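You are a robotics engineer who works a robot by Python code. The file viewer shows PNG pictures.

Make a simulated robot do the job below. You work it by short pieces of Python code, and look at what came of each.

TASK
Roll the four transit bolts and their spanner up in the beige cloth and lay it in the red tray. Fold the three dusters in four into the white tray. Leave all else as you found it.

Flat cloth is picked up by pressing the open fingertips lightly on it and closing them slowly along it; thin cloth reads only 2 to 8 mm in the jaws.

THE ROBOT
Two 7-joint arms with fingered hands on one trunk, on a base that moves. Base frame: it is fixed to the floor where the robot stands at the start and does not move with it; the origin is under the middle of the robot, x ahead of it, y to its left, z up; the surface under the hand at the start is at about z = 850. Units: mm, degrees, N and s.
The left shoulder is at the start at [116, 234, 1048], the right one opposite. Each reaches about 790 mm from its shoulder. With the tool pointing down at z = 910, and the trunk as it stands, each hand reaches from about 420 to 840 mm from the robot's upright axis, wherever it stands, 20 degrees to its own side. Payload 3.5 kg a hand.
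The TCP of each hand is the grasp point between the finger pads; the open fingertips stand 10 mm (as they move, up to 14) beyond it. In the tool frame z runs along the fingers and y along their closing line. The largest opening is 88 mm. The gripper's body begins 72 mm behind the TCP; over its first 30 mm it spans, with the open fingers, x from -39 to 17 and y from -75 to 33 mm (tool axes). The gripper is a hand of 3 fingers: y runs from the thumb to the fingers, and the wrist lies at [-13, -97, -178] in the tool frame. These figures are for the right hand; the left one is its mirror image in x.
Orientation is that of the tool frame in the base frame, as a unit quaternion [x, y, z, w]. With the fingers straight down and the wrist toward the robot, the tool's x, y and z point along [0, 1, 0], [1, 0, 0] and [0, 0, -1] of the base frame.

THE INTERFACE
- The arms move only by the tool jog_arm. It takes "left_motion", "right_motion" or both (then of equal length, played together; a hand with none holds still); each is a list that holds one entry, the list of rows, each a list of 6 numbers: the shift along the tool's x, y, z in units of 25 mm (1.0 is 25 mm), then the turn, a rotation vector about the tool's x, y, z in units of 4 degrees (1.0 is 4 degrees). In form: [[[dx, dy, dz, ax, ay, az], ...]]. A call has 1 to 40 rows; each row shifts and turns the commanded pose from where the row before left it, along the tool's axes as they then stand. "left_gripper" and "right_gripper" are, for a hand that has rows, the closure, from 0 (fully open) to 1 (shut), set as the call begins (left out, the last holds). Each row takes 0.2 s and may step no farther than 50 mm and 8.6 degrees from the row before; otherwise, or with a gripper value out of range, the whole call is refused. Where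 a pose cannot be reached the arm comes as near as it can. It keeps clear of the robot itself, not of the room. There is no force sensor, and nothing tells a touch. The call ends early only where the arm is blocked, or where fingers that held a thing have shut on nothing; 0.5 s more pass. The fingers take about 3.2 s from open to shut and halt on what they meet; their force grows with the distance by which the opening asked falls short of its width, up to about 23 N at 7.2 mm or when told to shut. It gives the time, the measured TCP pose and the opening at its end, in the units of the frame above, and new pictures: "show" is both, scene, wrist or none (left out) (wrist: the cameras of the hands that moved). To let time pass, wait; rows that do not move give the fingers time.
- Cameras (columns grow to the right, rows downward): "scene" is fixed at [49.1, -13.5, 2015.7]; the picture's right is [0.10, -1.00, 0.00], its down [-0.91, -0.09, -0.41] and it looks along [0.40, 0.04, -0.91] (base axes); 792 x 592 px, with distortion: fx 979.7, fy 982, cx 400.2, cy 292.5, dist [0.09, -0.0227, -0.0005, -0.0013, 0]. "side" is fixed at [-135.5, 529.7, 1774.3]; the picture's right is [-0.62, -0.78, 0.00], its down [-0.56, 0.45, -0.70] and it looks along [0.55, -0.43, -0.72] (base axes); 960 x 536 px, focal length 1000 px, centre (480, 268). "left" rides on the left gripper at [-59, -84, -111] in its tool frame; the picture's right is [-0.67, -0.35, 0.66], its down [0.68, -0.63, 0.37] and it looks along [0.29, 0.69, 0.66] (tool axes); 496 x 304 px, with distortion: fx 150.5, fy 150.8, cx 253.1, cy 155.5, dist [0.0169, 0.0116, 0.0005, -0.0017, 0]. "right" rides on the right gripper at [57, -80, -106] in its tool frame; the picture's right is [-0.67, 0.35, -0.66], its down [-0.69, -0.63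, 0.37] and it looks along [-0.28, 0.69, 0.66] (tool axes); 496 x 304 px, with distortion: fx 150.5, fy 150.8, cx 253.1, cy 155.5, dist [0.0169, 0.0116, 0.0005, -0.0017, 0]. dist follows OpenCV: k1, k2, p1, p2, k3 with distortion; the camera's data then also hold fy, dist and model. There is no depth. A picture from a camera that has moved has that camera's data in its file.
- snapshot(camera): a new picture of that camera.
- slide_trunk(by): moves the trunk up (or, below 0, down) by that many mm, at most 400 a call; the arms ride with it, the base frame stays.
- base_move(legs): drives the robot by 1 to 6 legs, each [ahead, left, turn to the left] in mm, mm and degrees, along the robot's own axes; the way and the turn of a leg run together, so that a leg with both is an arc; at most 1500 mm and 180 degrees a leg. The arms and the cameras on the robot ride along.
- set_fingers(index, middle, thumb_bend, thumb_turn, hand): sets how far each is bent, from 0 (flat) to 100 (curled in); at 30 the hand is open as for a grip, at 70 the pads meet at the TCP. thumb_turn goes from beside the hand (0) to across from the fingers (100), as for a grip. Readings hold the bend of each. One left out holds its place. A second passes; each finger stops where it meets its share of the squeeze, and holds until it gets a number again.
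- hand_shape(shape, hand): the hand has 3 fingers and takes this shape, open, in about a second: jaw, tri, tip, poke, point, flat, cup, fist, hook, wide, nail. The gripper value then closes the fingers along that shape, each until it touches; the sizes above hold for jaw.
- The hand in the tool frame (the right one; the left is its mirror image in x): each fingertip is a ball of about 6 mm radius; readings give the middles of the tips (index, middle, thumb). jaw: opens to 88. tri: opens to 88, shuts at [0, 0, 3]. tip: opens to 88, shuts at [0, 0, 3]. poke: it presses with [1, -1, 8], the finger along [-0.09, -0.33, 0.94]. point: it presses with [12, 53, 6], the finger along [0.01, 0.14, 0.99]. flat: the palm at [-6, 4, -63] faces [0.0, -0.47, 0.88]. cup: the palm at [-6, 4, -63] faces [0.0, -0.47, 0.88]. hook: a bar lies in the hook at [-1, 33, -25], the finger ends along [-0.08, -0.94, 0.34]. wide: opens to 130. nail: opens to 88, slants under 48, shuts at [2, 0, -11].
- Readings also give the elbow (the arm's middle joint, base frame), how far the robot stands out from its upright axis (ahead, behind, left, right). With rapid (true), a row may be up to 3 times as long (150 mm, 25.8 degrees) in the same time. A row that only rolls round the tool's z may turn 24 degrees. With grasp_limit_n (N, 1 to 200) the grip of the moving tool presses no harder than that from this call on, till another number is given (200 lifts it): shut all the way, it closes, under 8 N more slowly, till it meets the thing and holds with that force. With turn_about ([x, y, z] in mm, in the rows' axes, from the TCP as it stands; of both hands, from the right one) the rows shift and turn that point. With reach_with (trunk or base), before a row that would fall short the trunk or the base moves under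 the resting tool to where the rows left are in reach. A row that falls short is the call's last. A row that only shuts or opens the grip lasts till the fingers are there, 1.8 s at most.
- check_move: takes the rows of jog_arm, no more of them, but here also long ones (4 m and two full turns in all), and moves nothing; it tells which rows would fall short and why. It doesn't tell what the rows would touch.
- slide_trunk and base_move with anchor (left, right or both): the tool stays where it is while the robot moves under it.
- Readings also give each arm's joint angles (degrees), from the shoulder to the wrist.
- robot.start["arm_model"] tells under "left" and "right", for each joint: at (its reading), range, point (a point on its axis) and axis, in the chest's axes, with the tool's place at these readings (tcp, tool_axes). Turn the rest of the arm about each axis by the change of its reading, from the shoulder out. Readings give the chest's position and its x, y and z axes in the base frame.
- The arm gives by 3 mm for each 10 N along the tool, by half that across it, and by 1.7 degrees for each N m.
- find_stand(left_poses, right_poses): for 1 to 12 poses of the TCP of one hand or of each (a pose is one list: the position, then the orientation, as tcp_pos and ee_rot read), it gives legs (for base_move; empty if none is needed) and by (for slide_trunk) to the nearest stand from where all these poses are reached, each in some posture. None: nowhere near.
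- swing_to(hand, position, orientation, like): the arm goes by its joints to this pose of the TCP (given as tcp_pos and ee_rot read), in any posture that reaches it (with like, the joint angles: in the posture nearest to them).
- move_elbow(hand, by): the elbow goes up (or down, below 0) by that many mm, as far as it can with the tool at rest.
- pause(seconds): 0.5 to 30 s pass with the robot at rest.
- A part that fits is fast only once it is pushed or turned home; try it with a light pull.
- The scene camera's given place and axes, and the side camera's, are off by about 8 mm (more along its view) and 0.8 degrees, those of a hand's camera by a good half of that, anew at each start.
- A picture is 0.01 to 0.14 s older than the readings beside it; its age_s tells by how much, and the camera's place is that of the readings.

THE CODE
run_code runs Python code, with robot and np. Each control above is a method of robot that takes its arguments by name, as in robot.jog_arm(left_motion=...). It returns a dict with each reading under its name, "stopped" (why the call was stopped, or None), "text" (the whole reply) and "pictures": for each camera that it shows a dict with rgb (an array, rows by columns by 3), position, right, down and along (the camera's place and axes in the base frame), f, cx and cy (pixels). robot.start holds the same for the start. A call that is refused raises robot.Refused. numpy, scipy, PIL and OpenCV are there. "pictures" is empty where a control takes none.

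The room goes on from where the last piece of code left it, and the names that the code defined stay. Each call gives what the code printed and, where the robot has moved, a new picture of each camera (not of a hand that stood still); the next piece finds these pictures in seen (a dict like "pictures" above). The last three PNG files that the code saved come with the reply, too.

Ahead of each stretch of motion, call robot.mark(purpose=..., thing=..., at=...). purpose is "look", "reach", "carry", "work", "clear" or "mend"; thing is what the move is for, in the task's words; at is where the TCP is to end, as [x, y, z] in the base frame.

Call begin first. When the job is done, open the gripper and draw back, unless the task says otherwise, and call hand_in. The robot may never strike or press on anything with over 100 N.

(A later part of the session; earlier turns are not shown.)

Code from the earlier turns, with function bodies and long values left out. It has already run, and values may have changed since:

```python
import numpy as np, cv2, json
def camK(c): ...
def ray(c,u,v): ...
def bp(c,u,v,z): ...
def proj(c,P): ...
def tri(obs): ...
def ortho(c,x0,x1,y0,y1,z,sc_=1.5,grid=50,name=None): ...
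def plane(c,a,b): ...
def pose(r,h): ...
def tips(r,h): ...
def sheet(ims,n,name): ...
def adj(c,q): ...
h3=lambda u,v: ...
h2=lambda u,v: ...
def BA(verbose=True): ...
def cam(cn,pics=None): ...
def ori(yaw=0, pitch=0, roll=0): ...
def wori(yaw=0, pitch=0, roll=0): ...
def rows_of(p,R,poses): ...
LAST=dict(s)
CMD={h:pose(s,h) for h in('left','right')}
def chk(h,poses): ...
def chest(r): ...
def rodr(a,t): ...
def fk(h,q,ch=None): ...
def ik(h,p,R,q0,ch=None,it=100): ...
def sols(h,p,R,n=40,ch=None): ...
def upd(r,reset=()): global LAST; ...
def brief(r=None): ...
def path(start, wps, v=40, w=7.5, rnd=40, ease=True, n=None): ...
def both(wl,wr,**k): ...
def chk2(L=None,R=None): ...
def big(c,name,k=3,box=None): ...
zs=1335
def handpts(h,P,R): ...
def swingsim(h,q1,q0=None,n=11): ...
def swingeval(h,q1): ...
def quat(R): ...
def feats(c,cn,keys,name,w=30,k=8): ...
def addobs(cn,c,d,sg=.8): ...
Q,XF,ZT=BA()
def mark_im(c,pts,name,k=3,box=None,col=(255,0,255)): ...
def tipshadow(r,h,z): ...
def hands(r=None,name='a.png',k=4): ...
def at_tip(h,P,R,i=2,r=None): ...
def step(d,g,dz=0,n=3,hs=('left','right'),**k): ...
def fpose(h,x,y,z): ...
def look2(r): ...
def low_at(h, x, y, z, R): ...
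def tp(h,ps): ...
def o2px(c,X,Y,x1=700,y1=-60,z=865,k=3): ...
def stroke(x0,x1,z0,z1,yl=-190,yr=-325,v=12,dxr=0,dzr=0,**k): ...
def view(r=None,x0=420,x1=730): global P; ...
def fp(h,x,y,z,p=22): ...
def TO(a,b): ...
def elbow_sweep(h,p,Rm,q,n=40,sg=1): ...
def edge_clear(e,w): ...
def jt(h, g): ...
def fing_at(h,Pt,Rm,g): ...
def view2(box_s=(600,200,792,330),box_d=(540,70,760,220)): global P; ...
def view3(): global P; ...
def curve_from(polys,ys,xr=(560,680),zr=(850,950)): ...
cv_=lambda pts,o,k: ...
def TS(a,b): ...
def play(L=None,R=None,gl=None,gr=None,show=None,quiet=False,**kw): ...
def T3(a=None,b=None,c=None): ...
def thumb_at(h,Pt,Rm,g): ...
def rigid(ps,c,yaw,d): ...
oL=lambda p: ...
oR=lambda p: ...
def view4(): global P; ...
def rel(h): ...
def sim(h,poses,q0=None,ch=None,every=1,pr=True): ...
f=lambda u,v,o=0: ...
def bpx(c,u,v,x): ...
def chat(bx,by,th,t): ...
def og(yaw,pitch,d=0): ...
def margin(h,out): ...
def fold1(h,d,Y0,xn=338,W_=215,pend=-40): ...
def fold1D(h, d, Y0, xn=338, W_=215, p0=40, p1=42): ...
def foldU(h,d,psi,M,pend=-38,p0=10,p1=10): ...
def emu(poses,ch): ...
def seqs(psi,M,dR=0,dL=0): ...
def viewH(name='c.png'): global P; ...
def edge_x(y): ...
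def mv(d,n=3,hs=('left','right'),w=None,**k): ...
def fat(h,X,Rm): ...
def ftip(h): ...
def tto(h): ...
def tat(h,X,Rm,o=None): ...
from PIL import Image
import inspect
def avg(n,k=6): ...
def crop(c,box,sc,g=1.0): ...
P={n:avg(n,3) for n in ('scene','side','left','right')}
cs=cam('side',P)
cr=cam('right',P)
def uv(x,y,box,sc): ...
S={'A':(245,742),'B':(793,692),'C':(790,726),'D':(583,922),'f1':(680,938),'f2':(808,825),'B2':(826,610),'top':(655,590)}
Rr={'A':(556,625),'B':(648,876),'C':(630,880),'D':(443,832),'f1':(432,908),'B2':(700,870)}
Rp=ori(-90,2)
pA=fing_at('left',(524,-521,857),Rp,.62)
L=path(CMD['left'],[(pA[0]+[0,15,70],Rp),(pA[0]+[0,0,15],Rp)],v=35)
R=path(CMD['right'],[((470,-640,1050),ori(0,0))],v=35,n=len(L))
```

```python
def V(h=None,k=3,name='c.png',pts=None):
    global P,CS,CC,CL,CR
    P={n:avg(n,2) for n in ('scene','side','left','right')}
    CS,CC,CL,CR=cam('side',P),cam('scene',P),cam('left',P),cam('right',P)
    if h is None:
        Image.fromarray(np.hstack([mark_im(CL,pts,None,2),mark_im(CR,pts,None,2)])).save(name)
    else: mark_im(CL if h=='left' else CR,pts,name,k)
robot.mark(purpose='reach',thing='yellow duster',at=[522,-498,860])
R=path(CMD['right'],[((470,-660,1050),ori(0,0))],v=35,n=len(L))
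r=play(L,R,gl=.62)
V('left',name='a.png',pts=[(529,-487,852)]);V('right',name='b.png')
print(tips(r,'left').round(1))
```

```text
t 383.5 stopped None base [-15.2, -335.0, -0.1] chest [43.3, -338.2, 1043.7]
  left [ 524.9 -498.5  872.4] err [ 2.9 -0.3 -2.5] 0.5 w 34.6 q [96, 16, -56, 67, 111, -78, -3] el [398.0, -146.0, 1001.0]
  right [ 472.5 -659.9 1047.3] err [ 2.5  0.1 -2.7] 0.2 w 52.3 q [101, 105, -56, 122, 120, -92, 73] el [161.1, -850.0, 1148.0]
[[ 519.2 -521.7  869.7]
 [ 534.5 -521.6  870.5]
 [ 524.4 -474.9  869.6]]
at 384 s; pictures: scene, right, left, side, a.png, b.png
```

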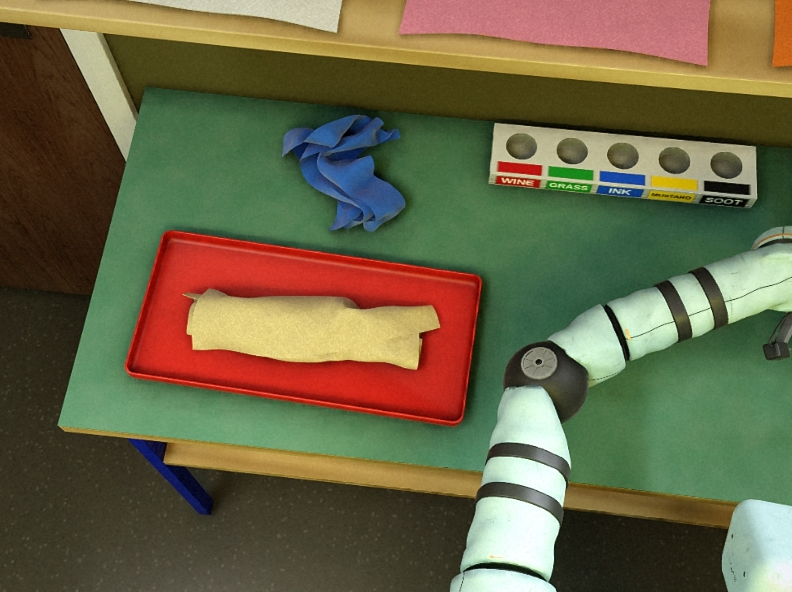

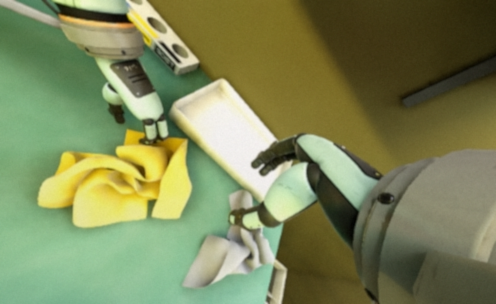

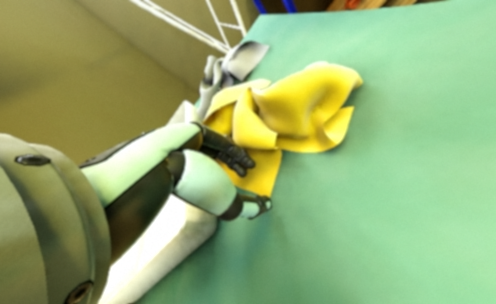

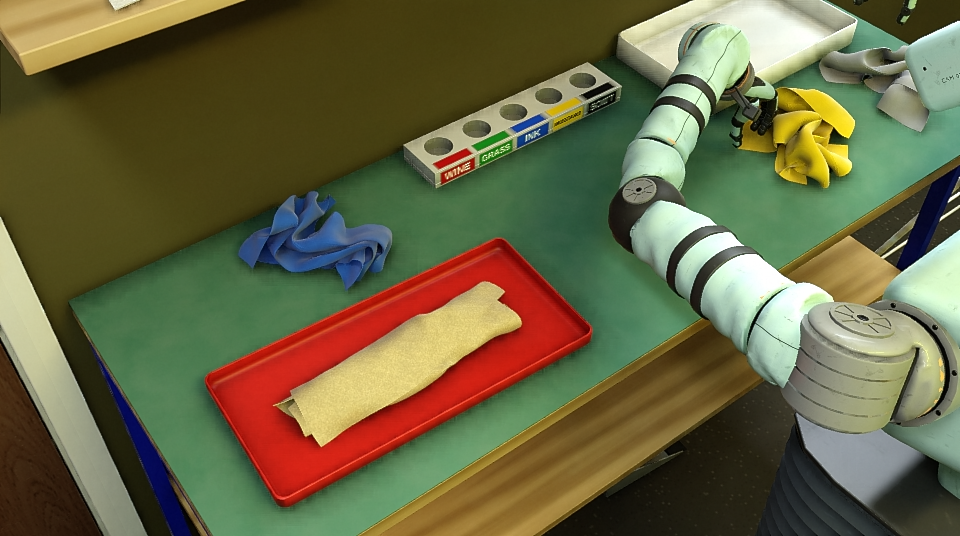

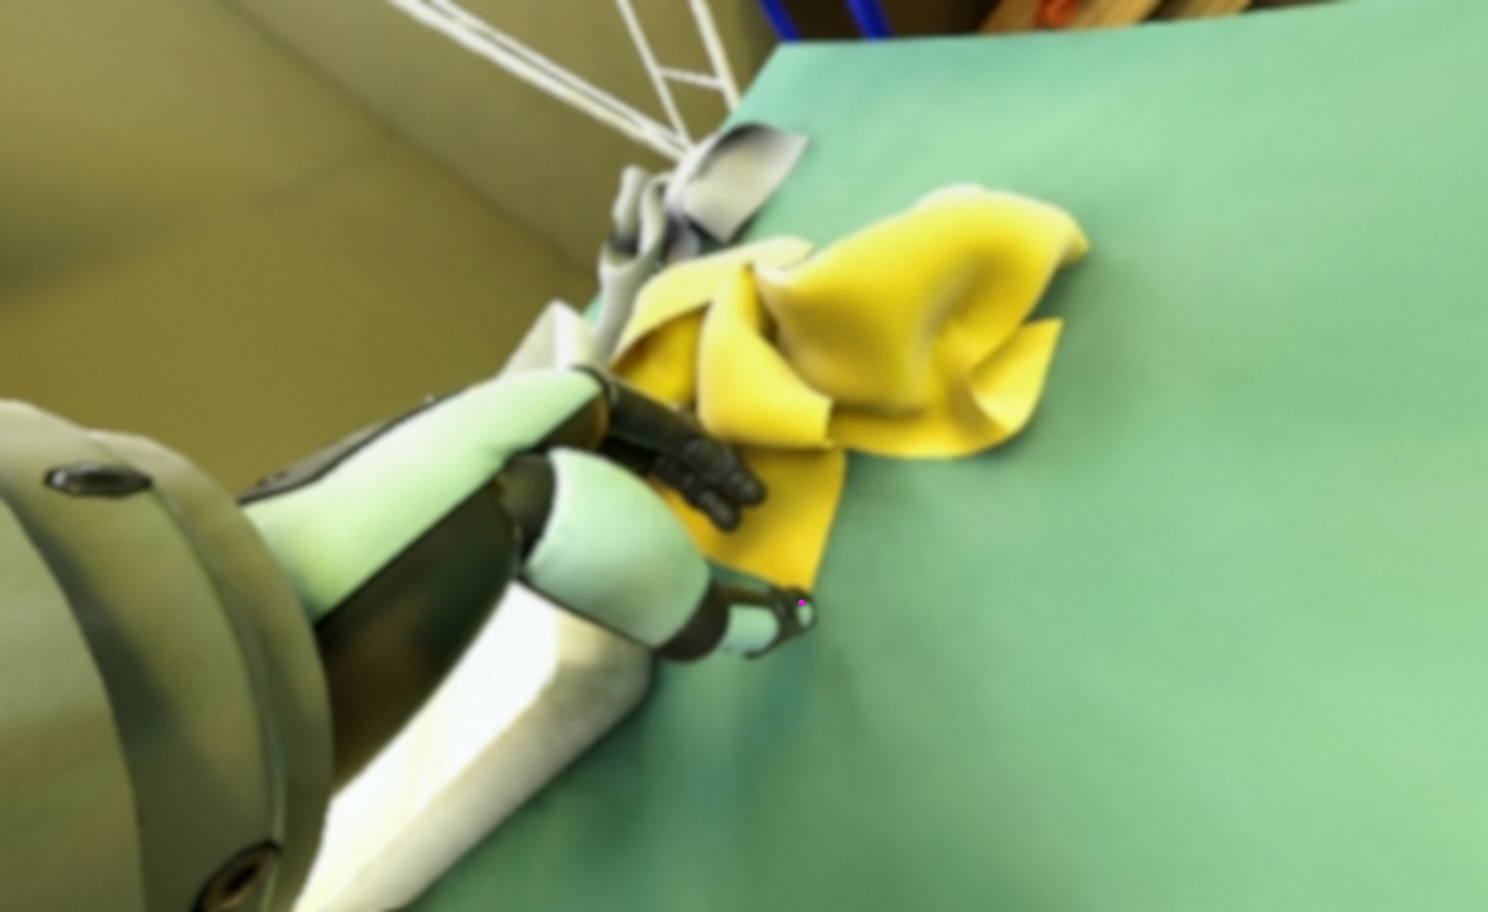

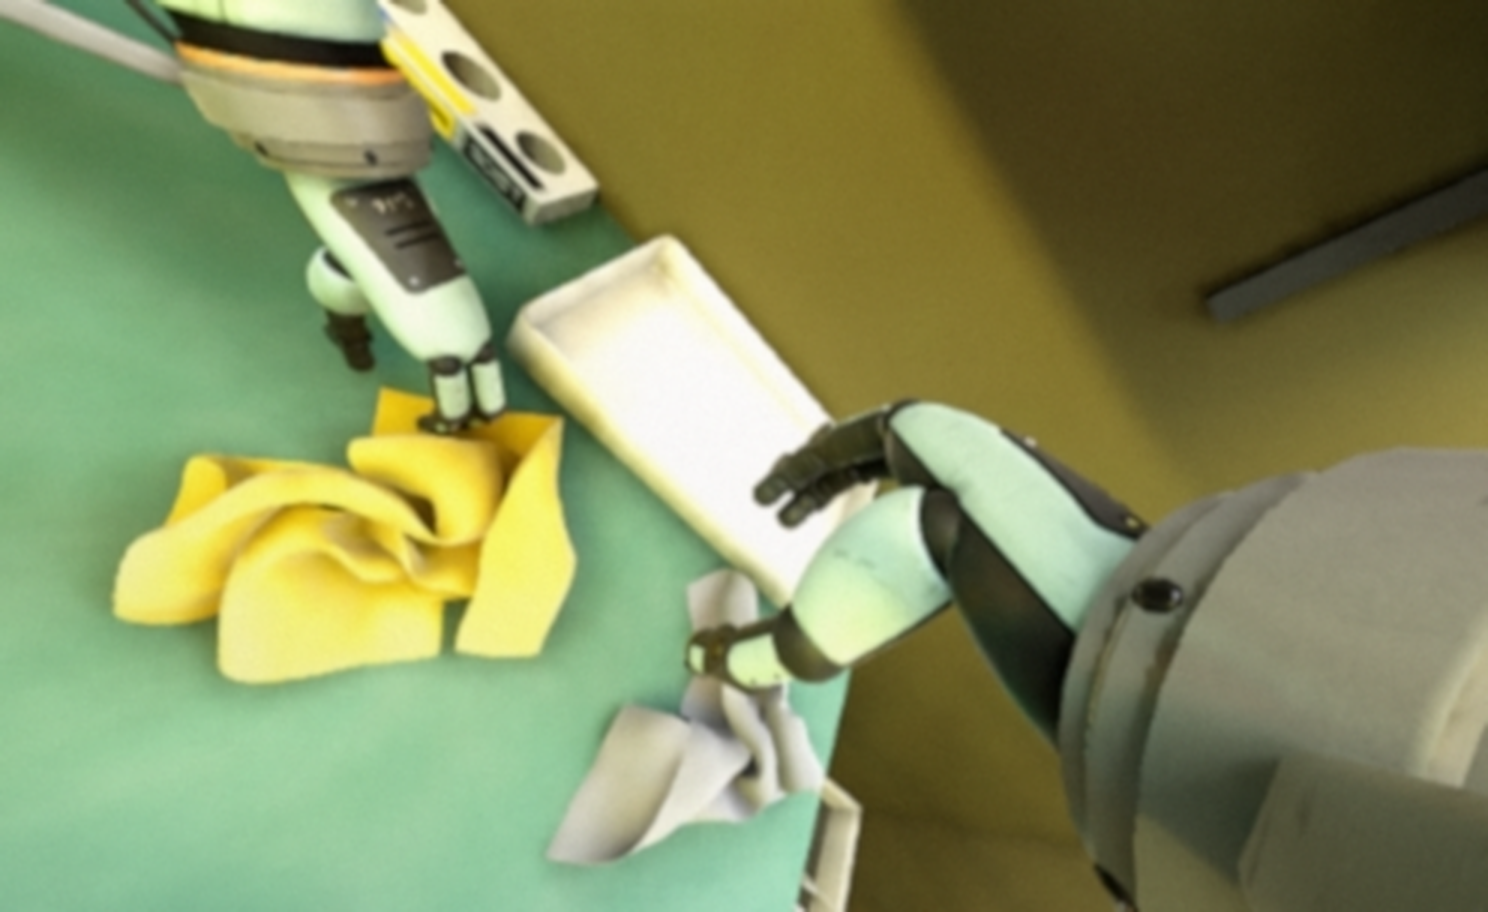

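```python
r=mv([1,0,-15.5],n=3,hs=('left',),w=[.55,.9,1],quiet=True)
def tryplay(*a,**k):
    try: return play(*a,**k)
    except RuntimeError as e: return LAST
def close(hs,gs=(.8,1.0),dz=0,n=3,d=0):
    for g in gs:
        a={h:[(CMD[h][0]+(CMD[h][1][:,1]*d+np.array([0,0,dz]))*(i+1)/n/len(gs),CMD[h][1]) for i in range(n)] for h in hs}
        r=tryplay(a.get('left'),a.get('right'),gl=g,gr=g,quiet=True)
        for h in hs: print(g,h,'w',r[h+'_gripper_width'],tips(r,h).round(1).tolist())
    return r
r=close(('left',),gs=(.82,))
V('left',name='a.png')
```

```text
left [[519.2, -522.4, 857.5], [534.5, -522.3, 858.3], [524.4, -475.6, 857.4]] [55.0, 55.0, 54.0, 100.0]
0.82 left w 14.3 [[520.3, -510.3, 857.7], [534.2, -511.7, 857.0], [523.6, -489.7, 858.4]]
at 386 s; pictures: scene, left, side, a.png
```

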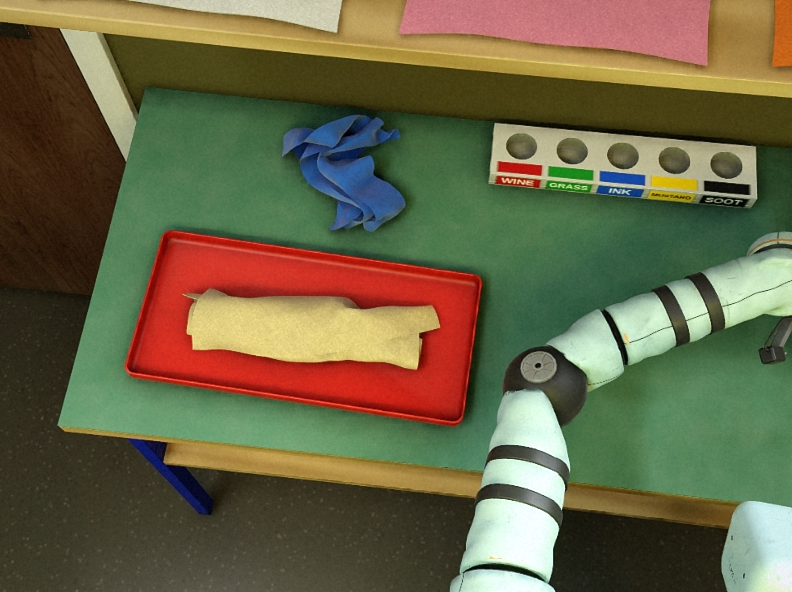

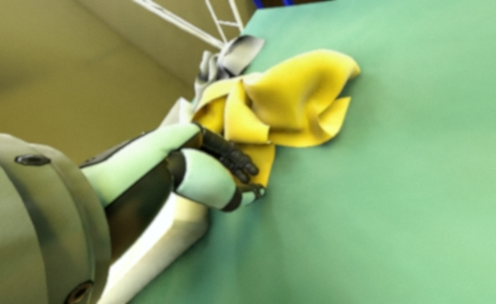

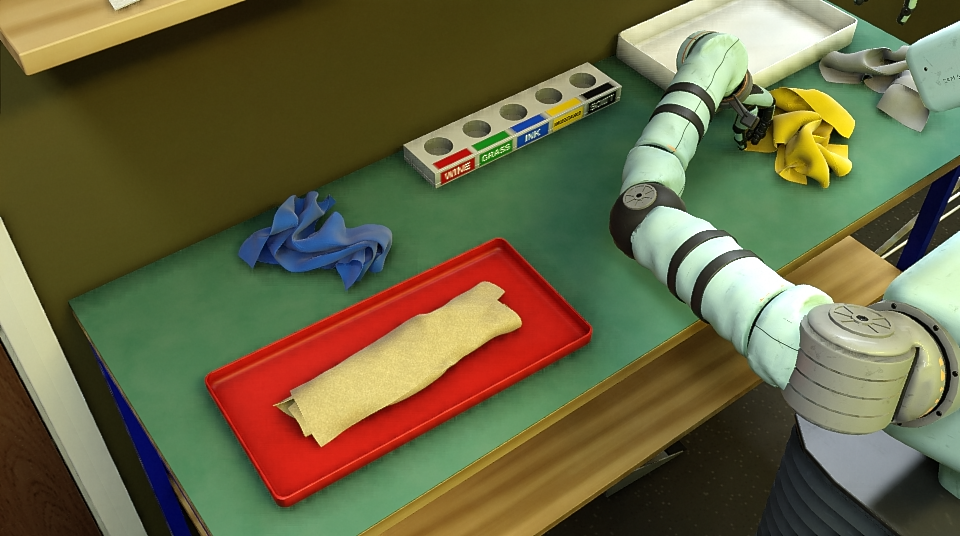

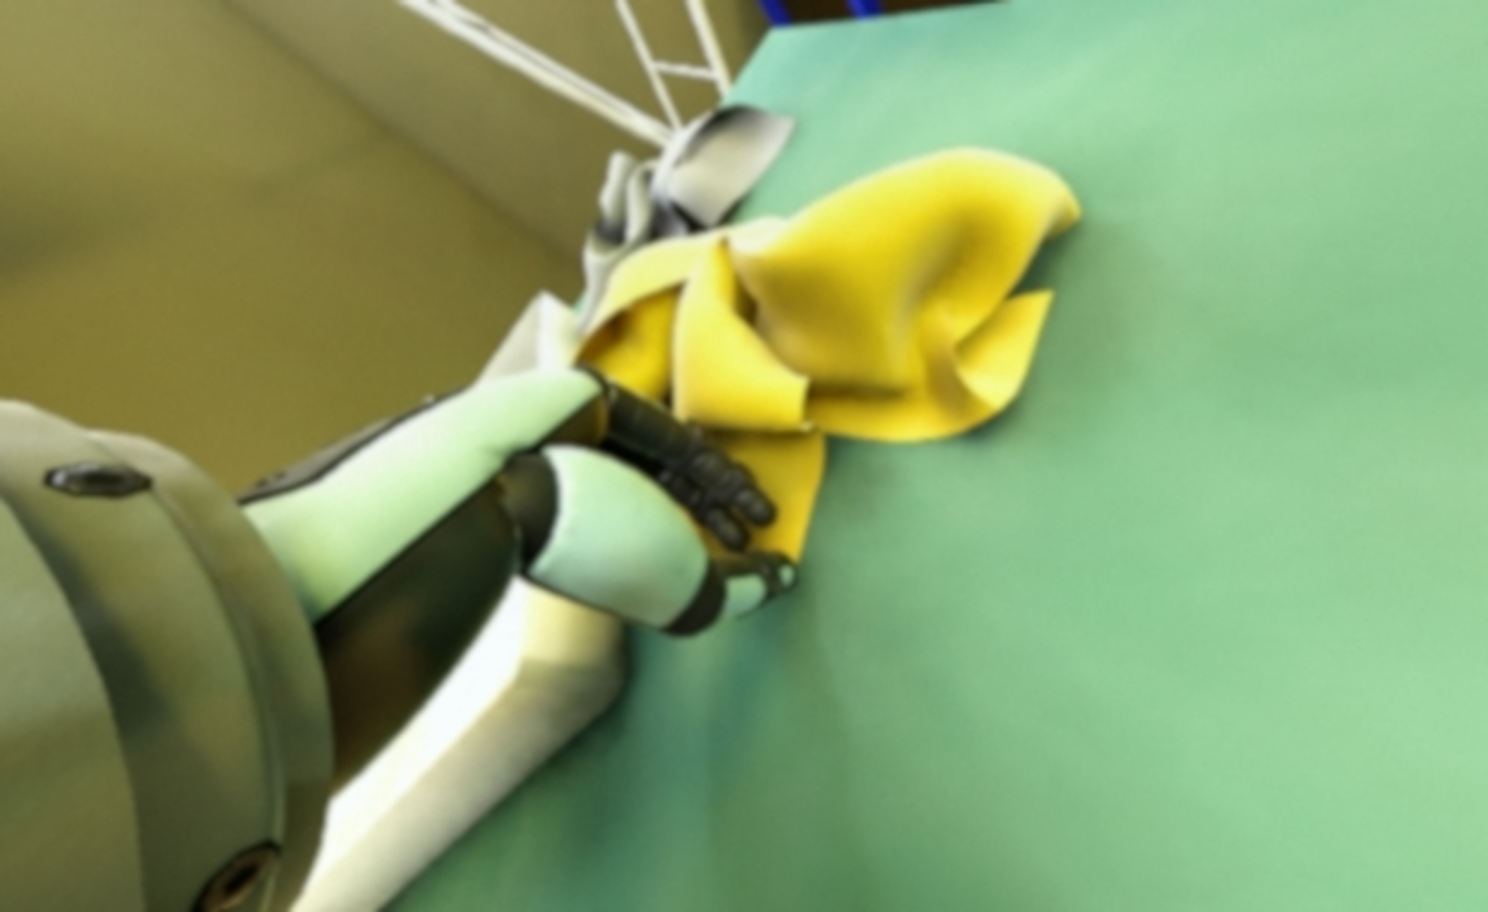

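```python
brief(); print(LAST['left_fingertips'],LAST['left_bend'],CMD['left'][0])
a=crop(P['side'],(715,75,875,200),6); b=crop(P['right'],(20,90,220,240),5)
Image.fromarray(a).save('a.png'); Image.fromarray(b).save('b.png')
print(ZT,zs)
```

```text
t 386.4 stopped None base [-15.2, -335.1, -0.1] chest [42.4, -337.9, 1043.8]
  left [ 525.1 -498.8  859.5] err [ 2.1 -0.6  0.1] 0.5 w 14.3 q [94, 15, -56, 67, 110, -76, -4] el [396.0, -147.0, 993.0]
  right [ 471.9 -659.7 1047.8] err [ 1.9  0.3 -2.2] 0.2 w 52.3 q [101, 105, -56, 121, 120, -92, 73] el [161.1, -850.0, 1148.0]
[[-4.8, 11.4, 2.3], [9.1, 12.8, 2.9], [-1.5, -9.1, 0.8]] [65.0, 64.0, 65.0, 100.0] [ 523.  -498.2  859.4]
848.9389289753894 1335
at 386 s; pictures: a.png, b.png
```

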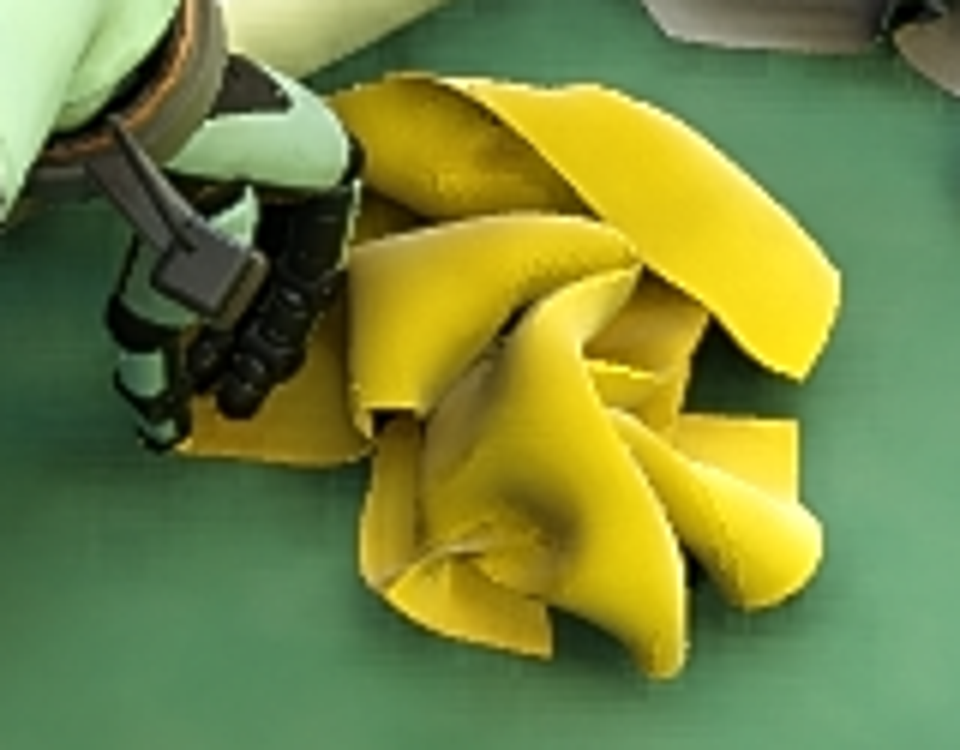

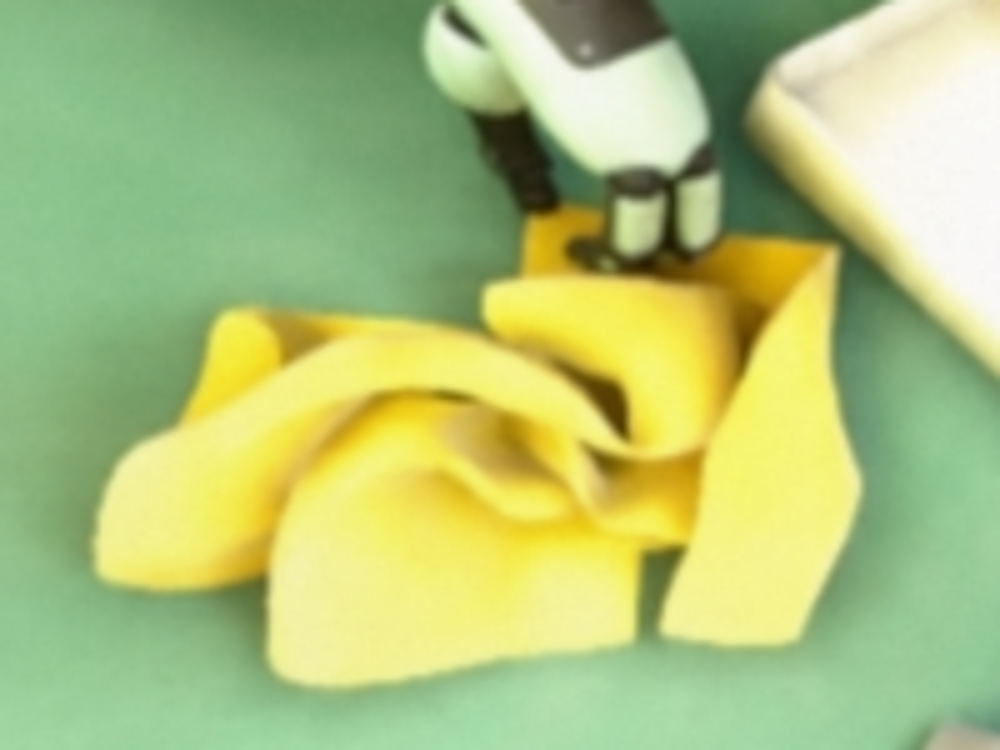

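```python
robot.mark(purpose='mend',thing='yellow duster',at=[523,-499,855])
r=mv([0,0,1.5],n=1,hs=('left',),gl=.58,quiet=True)
r=mv([0,0,-6],n=2,hs=('left',),quiet=True); brief()
r=close(('left',),gs=(.82,)); brief()
V('left',name='a.png'); Image.fromarray(crop(P['side'],(715,75,875,200),6)).save('b.png')
```

```text
left [[520.2, -525.0, 857.5], [533.0, -532.2, 857.6], [525.1, -468.4, 856.3]] [52.0, 46.0, 45.0, 100.0]
left [[519.2, -522.0, 858.0], [533.4, -522.0, 857.8], [524.4, -467.0, 856.2]] [53.0, 53.0, 48.0, 100.0]
t 388.1 stopped None base [-15.2, -335.0, -0.1] chest [40.6, -337.4, 1044.1]
  left [ 524.6 -497.9  860. ] err [1.6 0.3 5.1] 0.9 w 41.9 q [95, 15, -56, 66, 110, -77, -4] el [396.0, -149.0, 995.0]
  right [ 471.3 -659.4 1047.8] err [ 1.3  0.6 -2.2] 0.2 w 52.3 q [101, 105, -56, 121, 120, -92, 73] el [162.0, -850.0, 1148.0]
0.82 left w 15.9 [[519.9, -515.9, 857.8], [533.3, -514.4, 856.5], [525.7, -489.3, 857.4]]
t 390.4 stopped None base [-15.1, -335.1, -0.1] chest [41.5, -337.8, 1043.9]
  left [ 524.8 -499.6  859.8] err [ 1.8 -1.4  4.9] 0.3 w 15.9 q [94, 15, -56, 66, 109, -76, -5] el [396.0, -147.0, 993.1]
  right [ 472.  -659.8 1048.1] err [ 2.   0.2 -1.9] 0.2 w 52.3 q [101, 105, -56, 121, 120, -92, 73] el [162.0, -850.0, 1148.0]
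at 392 s; pictures: scene, left, side, a.png, b.png
```

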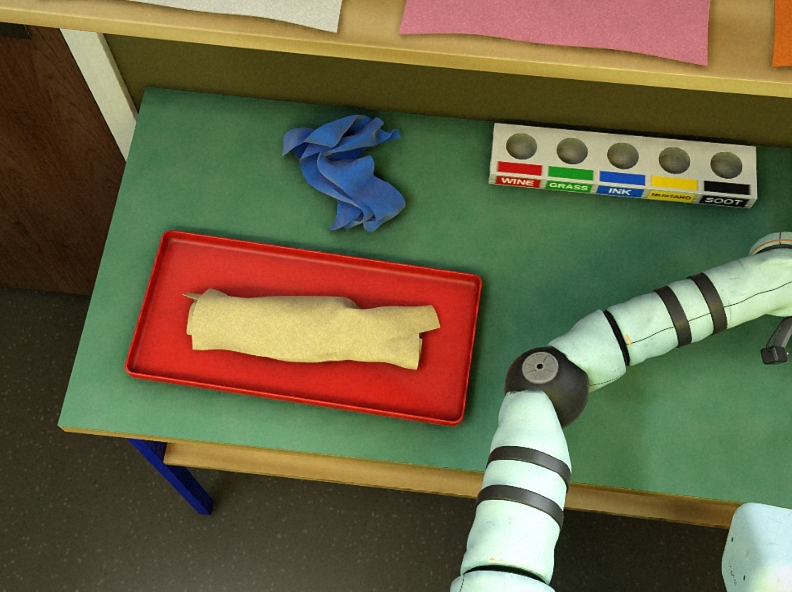

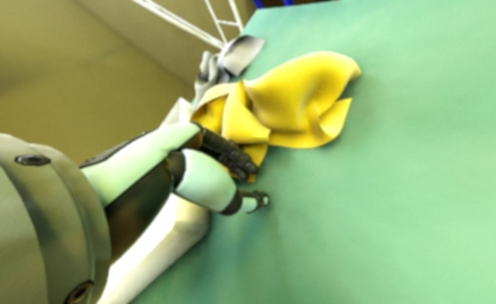

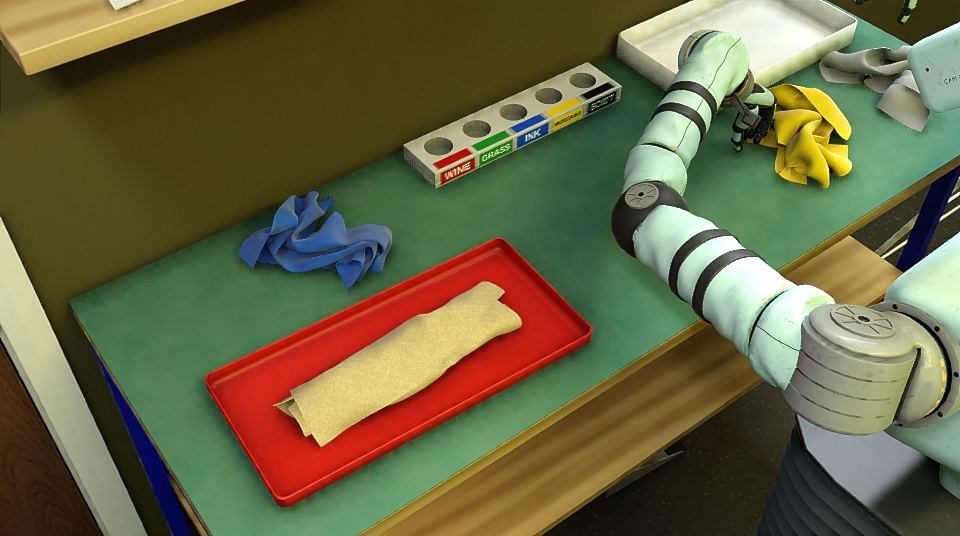

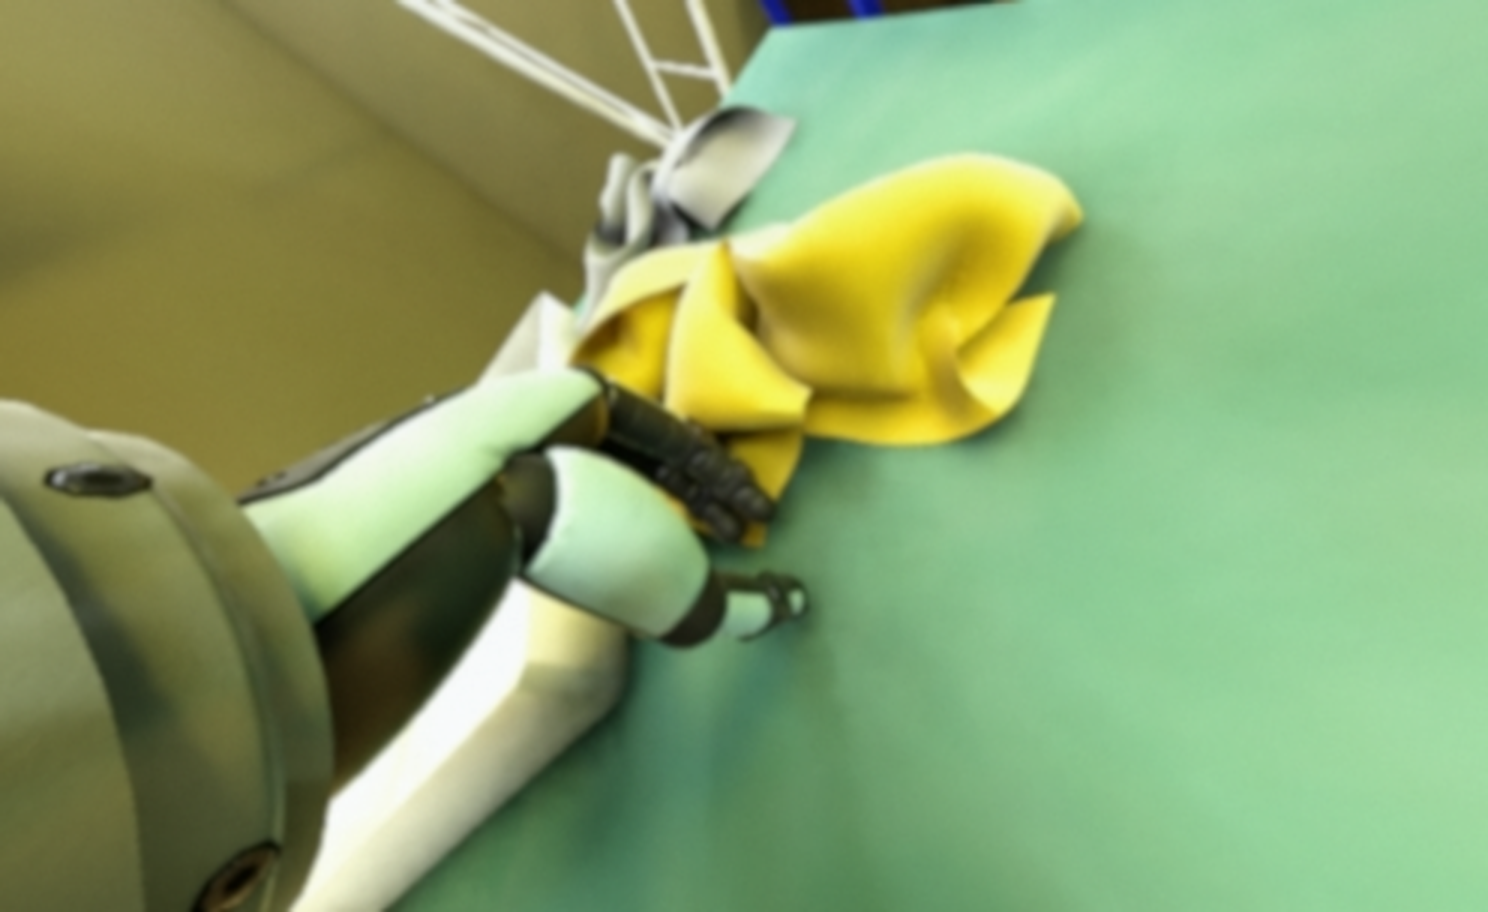

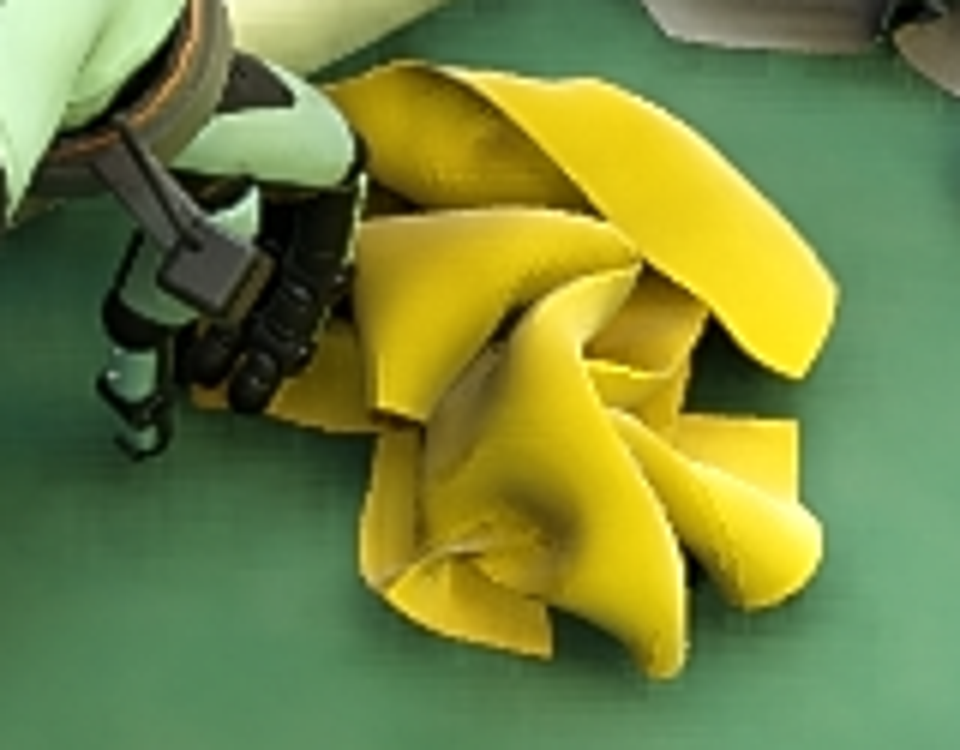

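```python
print(bp(CL,762/3,545/3,852).round(),bp(CS,*uv(193,403,(715,75),6),852).round())
robot.mark(purpose='work',thing='yellow duster',at=[523,-473,857])
r=mv([0,26,2.5],n=4,hs=('left',),quiet=True); brief()
V('left',name='a.png'); Image.fromarray(crop(P['side'],(705,75,875,200),6)).save('b.png')
```

```text
[ 527. -507.  852.] [ 530. -505.  852.]
left [[520.0, -487.1, 856.8], [535.1, -487.4, 857.9], [522.8, -462.4, 857.5]] [63.0, 63.0, 65.0, 100.0]
t 392.9 stopped None base [-15.2, -335.1, -0.1] chest [42.2, -338.8, 1043.7]
  left [ 525.1 -474.1  860.2] err [ 2.1 -1.9  2.8] 0.3 w 13.8 q [92, 20, -56, 72, 110, -77, -4] el [398.0, -120.0, 989.0]
  right [ 472.3 -660.3 1048. ] err [ 2.3 -0.3 -2. ] 0.2 w 52.3 q [101, 105, -56, 121, 120, -92, 73] el [162.0, -850.0, 1148.0]
at 393 s; pictures: scene, left, side, a.png, b.png
```

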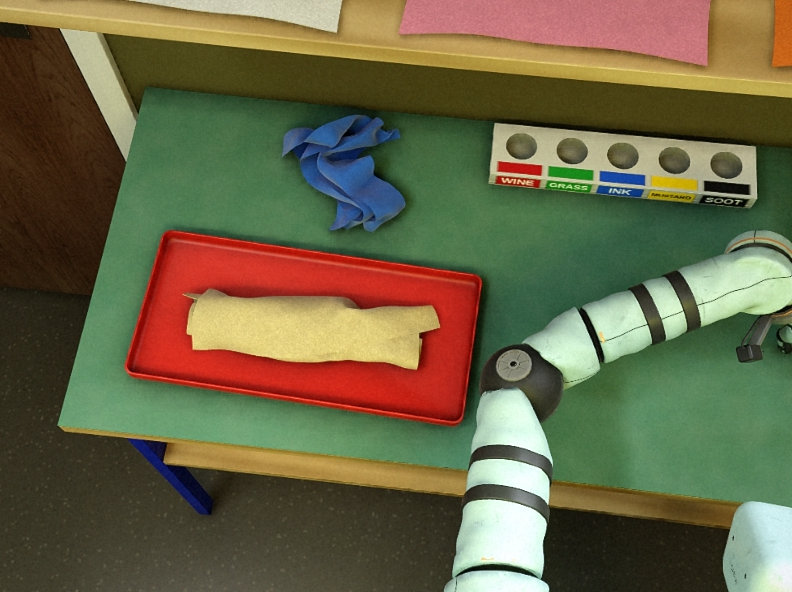

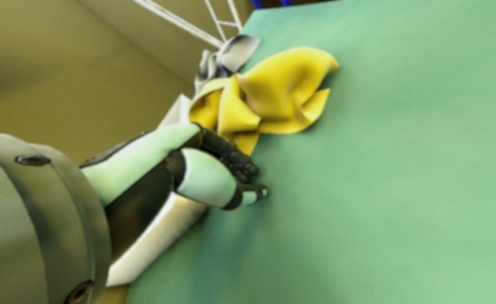

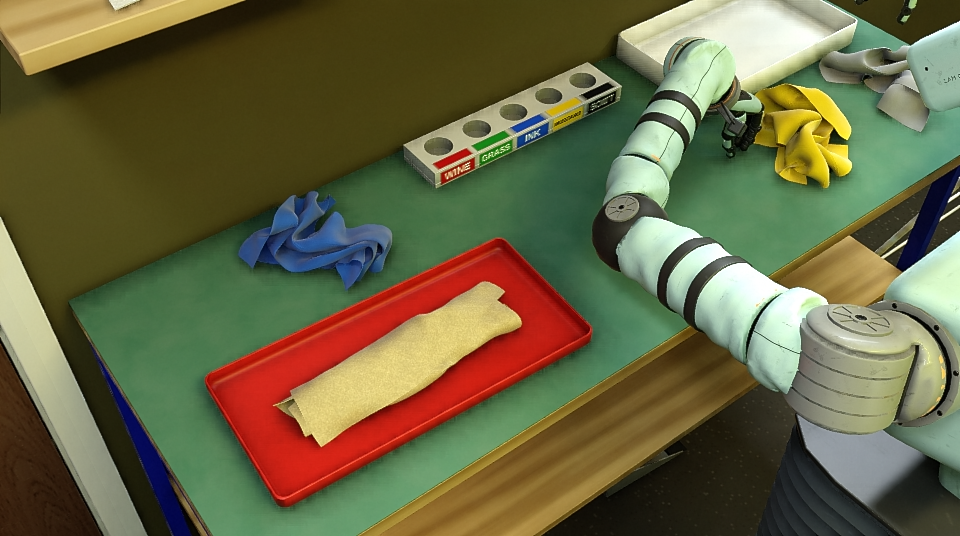

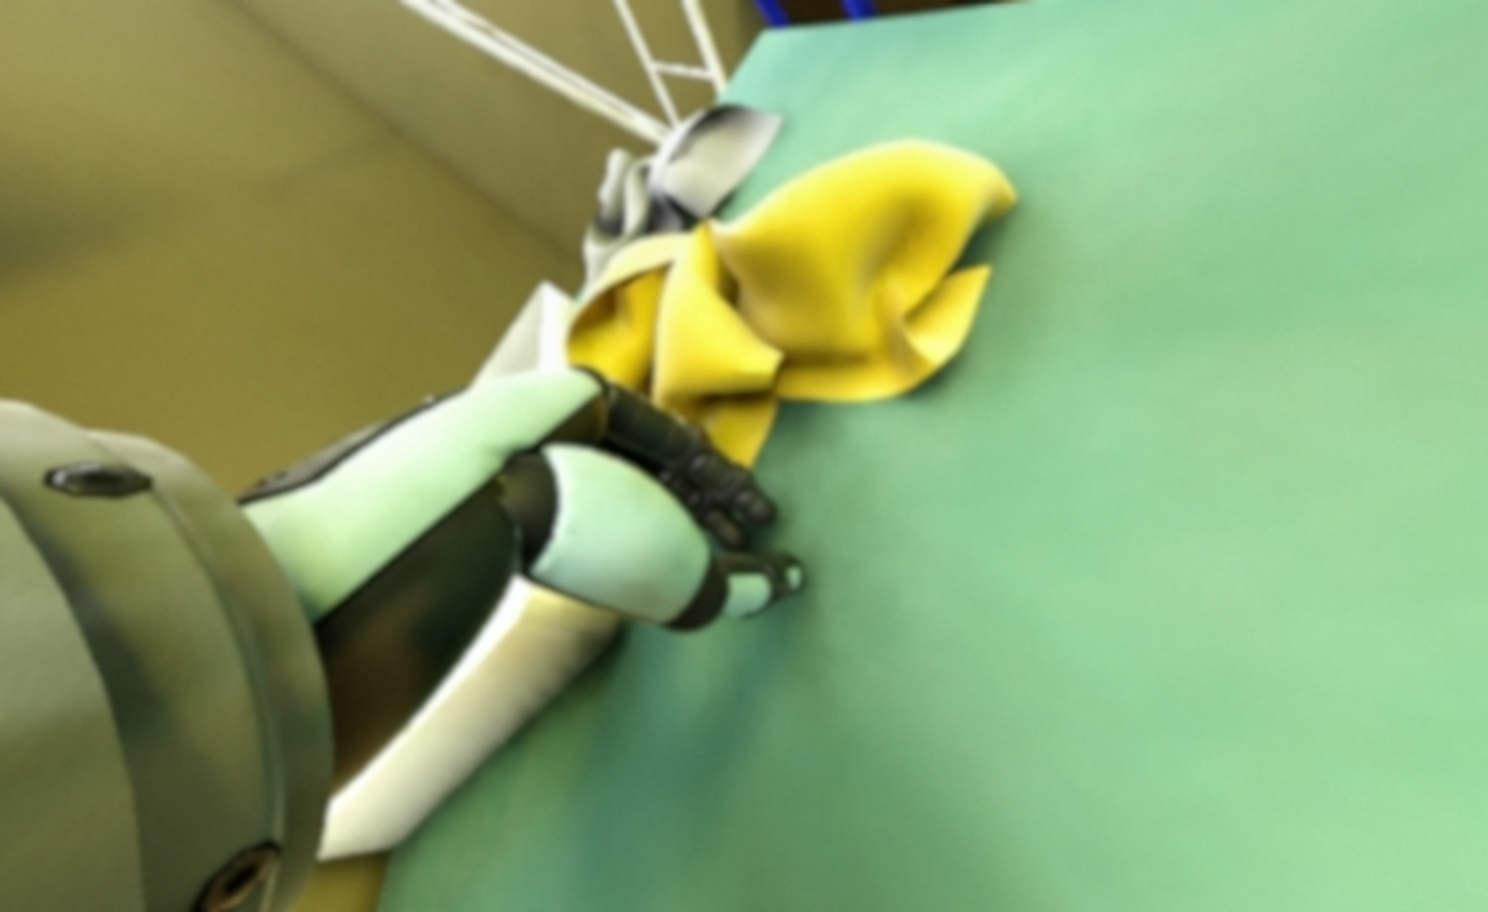

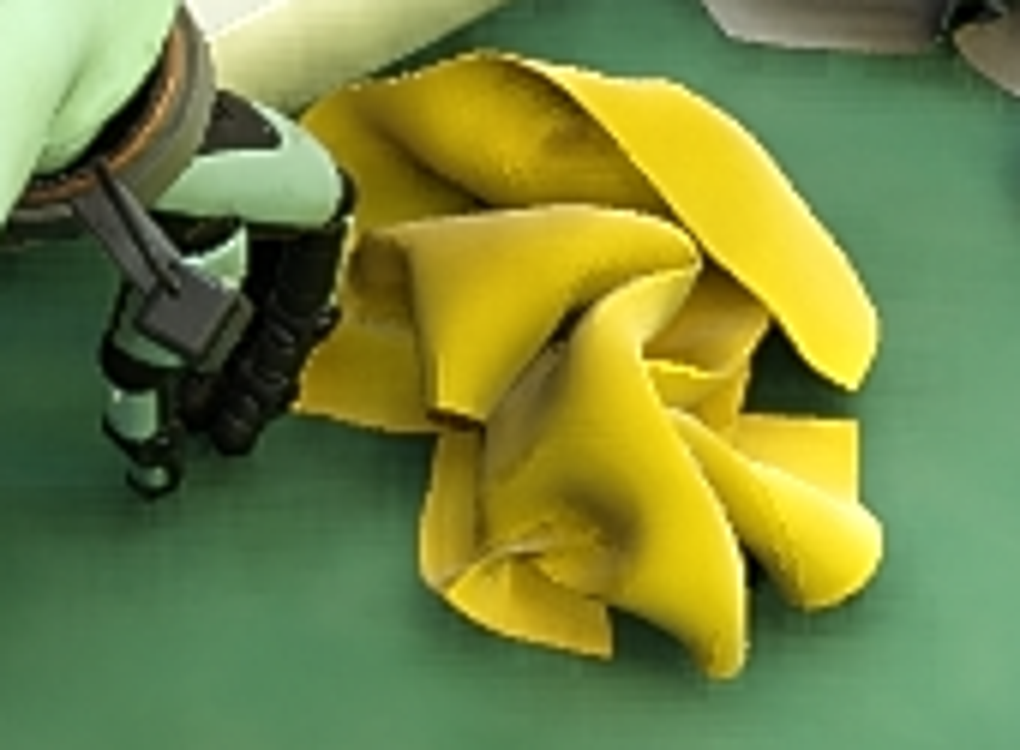

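```python
import linecache
print(jt.__code__.co_filename, close.__code__.co_filename, step.__code__.co_filename, ori.__code__.co_filename, mv.__code__.co_filename)
```

```text
code83 code168 code48 code6 code133
at 393 s; pictures: none, as the robot has not moved
```

```python
a=ortho(CS,370,610,-700,-460,853,sc_=3.6,grid=20); b=ortho(CR,370,610,-700,-460,853,sc_=3.6,grid=20)
Image.fromarray(np.hstack([a,b])).save('a.png')
Image.fromarray(crop(P['right'],(25,110,205,240),8,.8)).save('b.png')
```

```text
at 393 s; pictures: a.png, b.png
```

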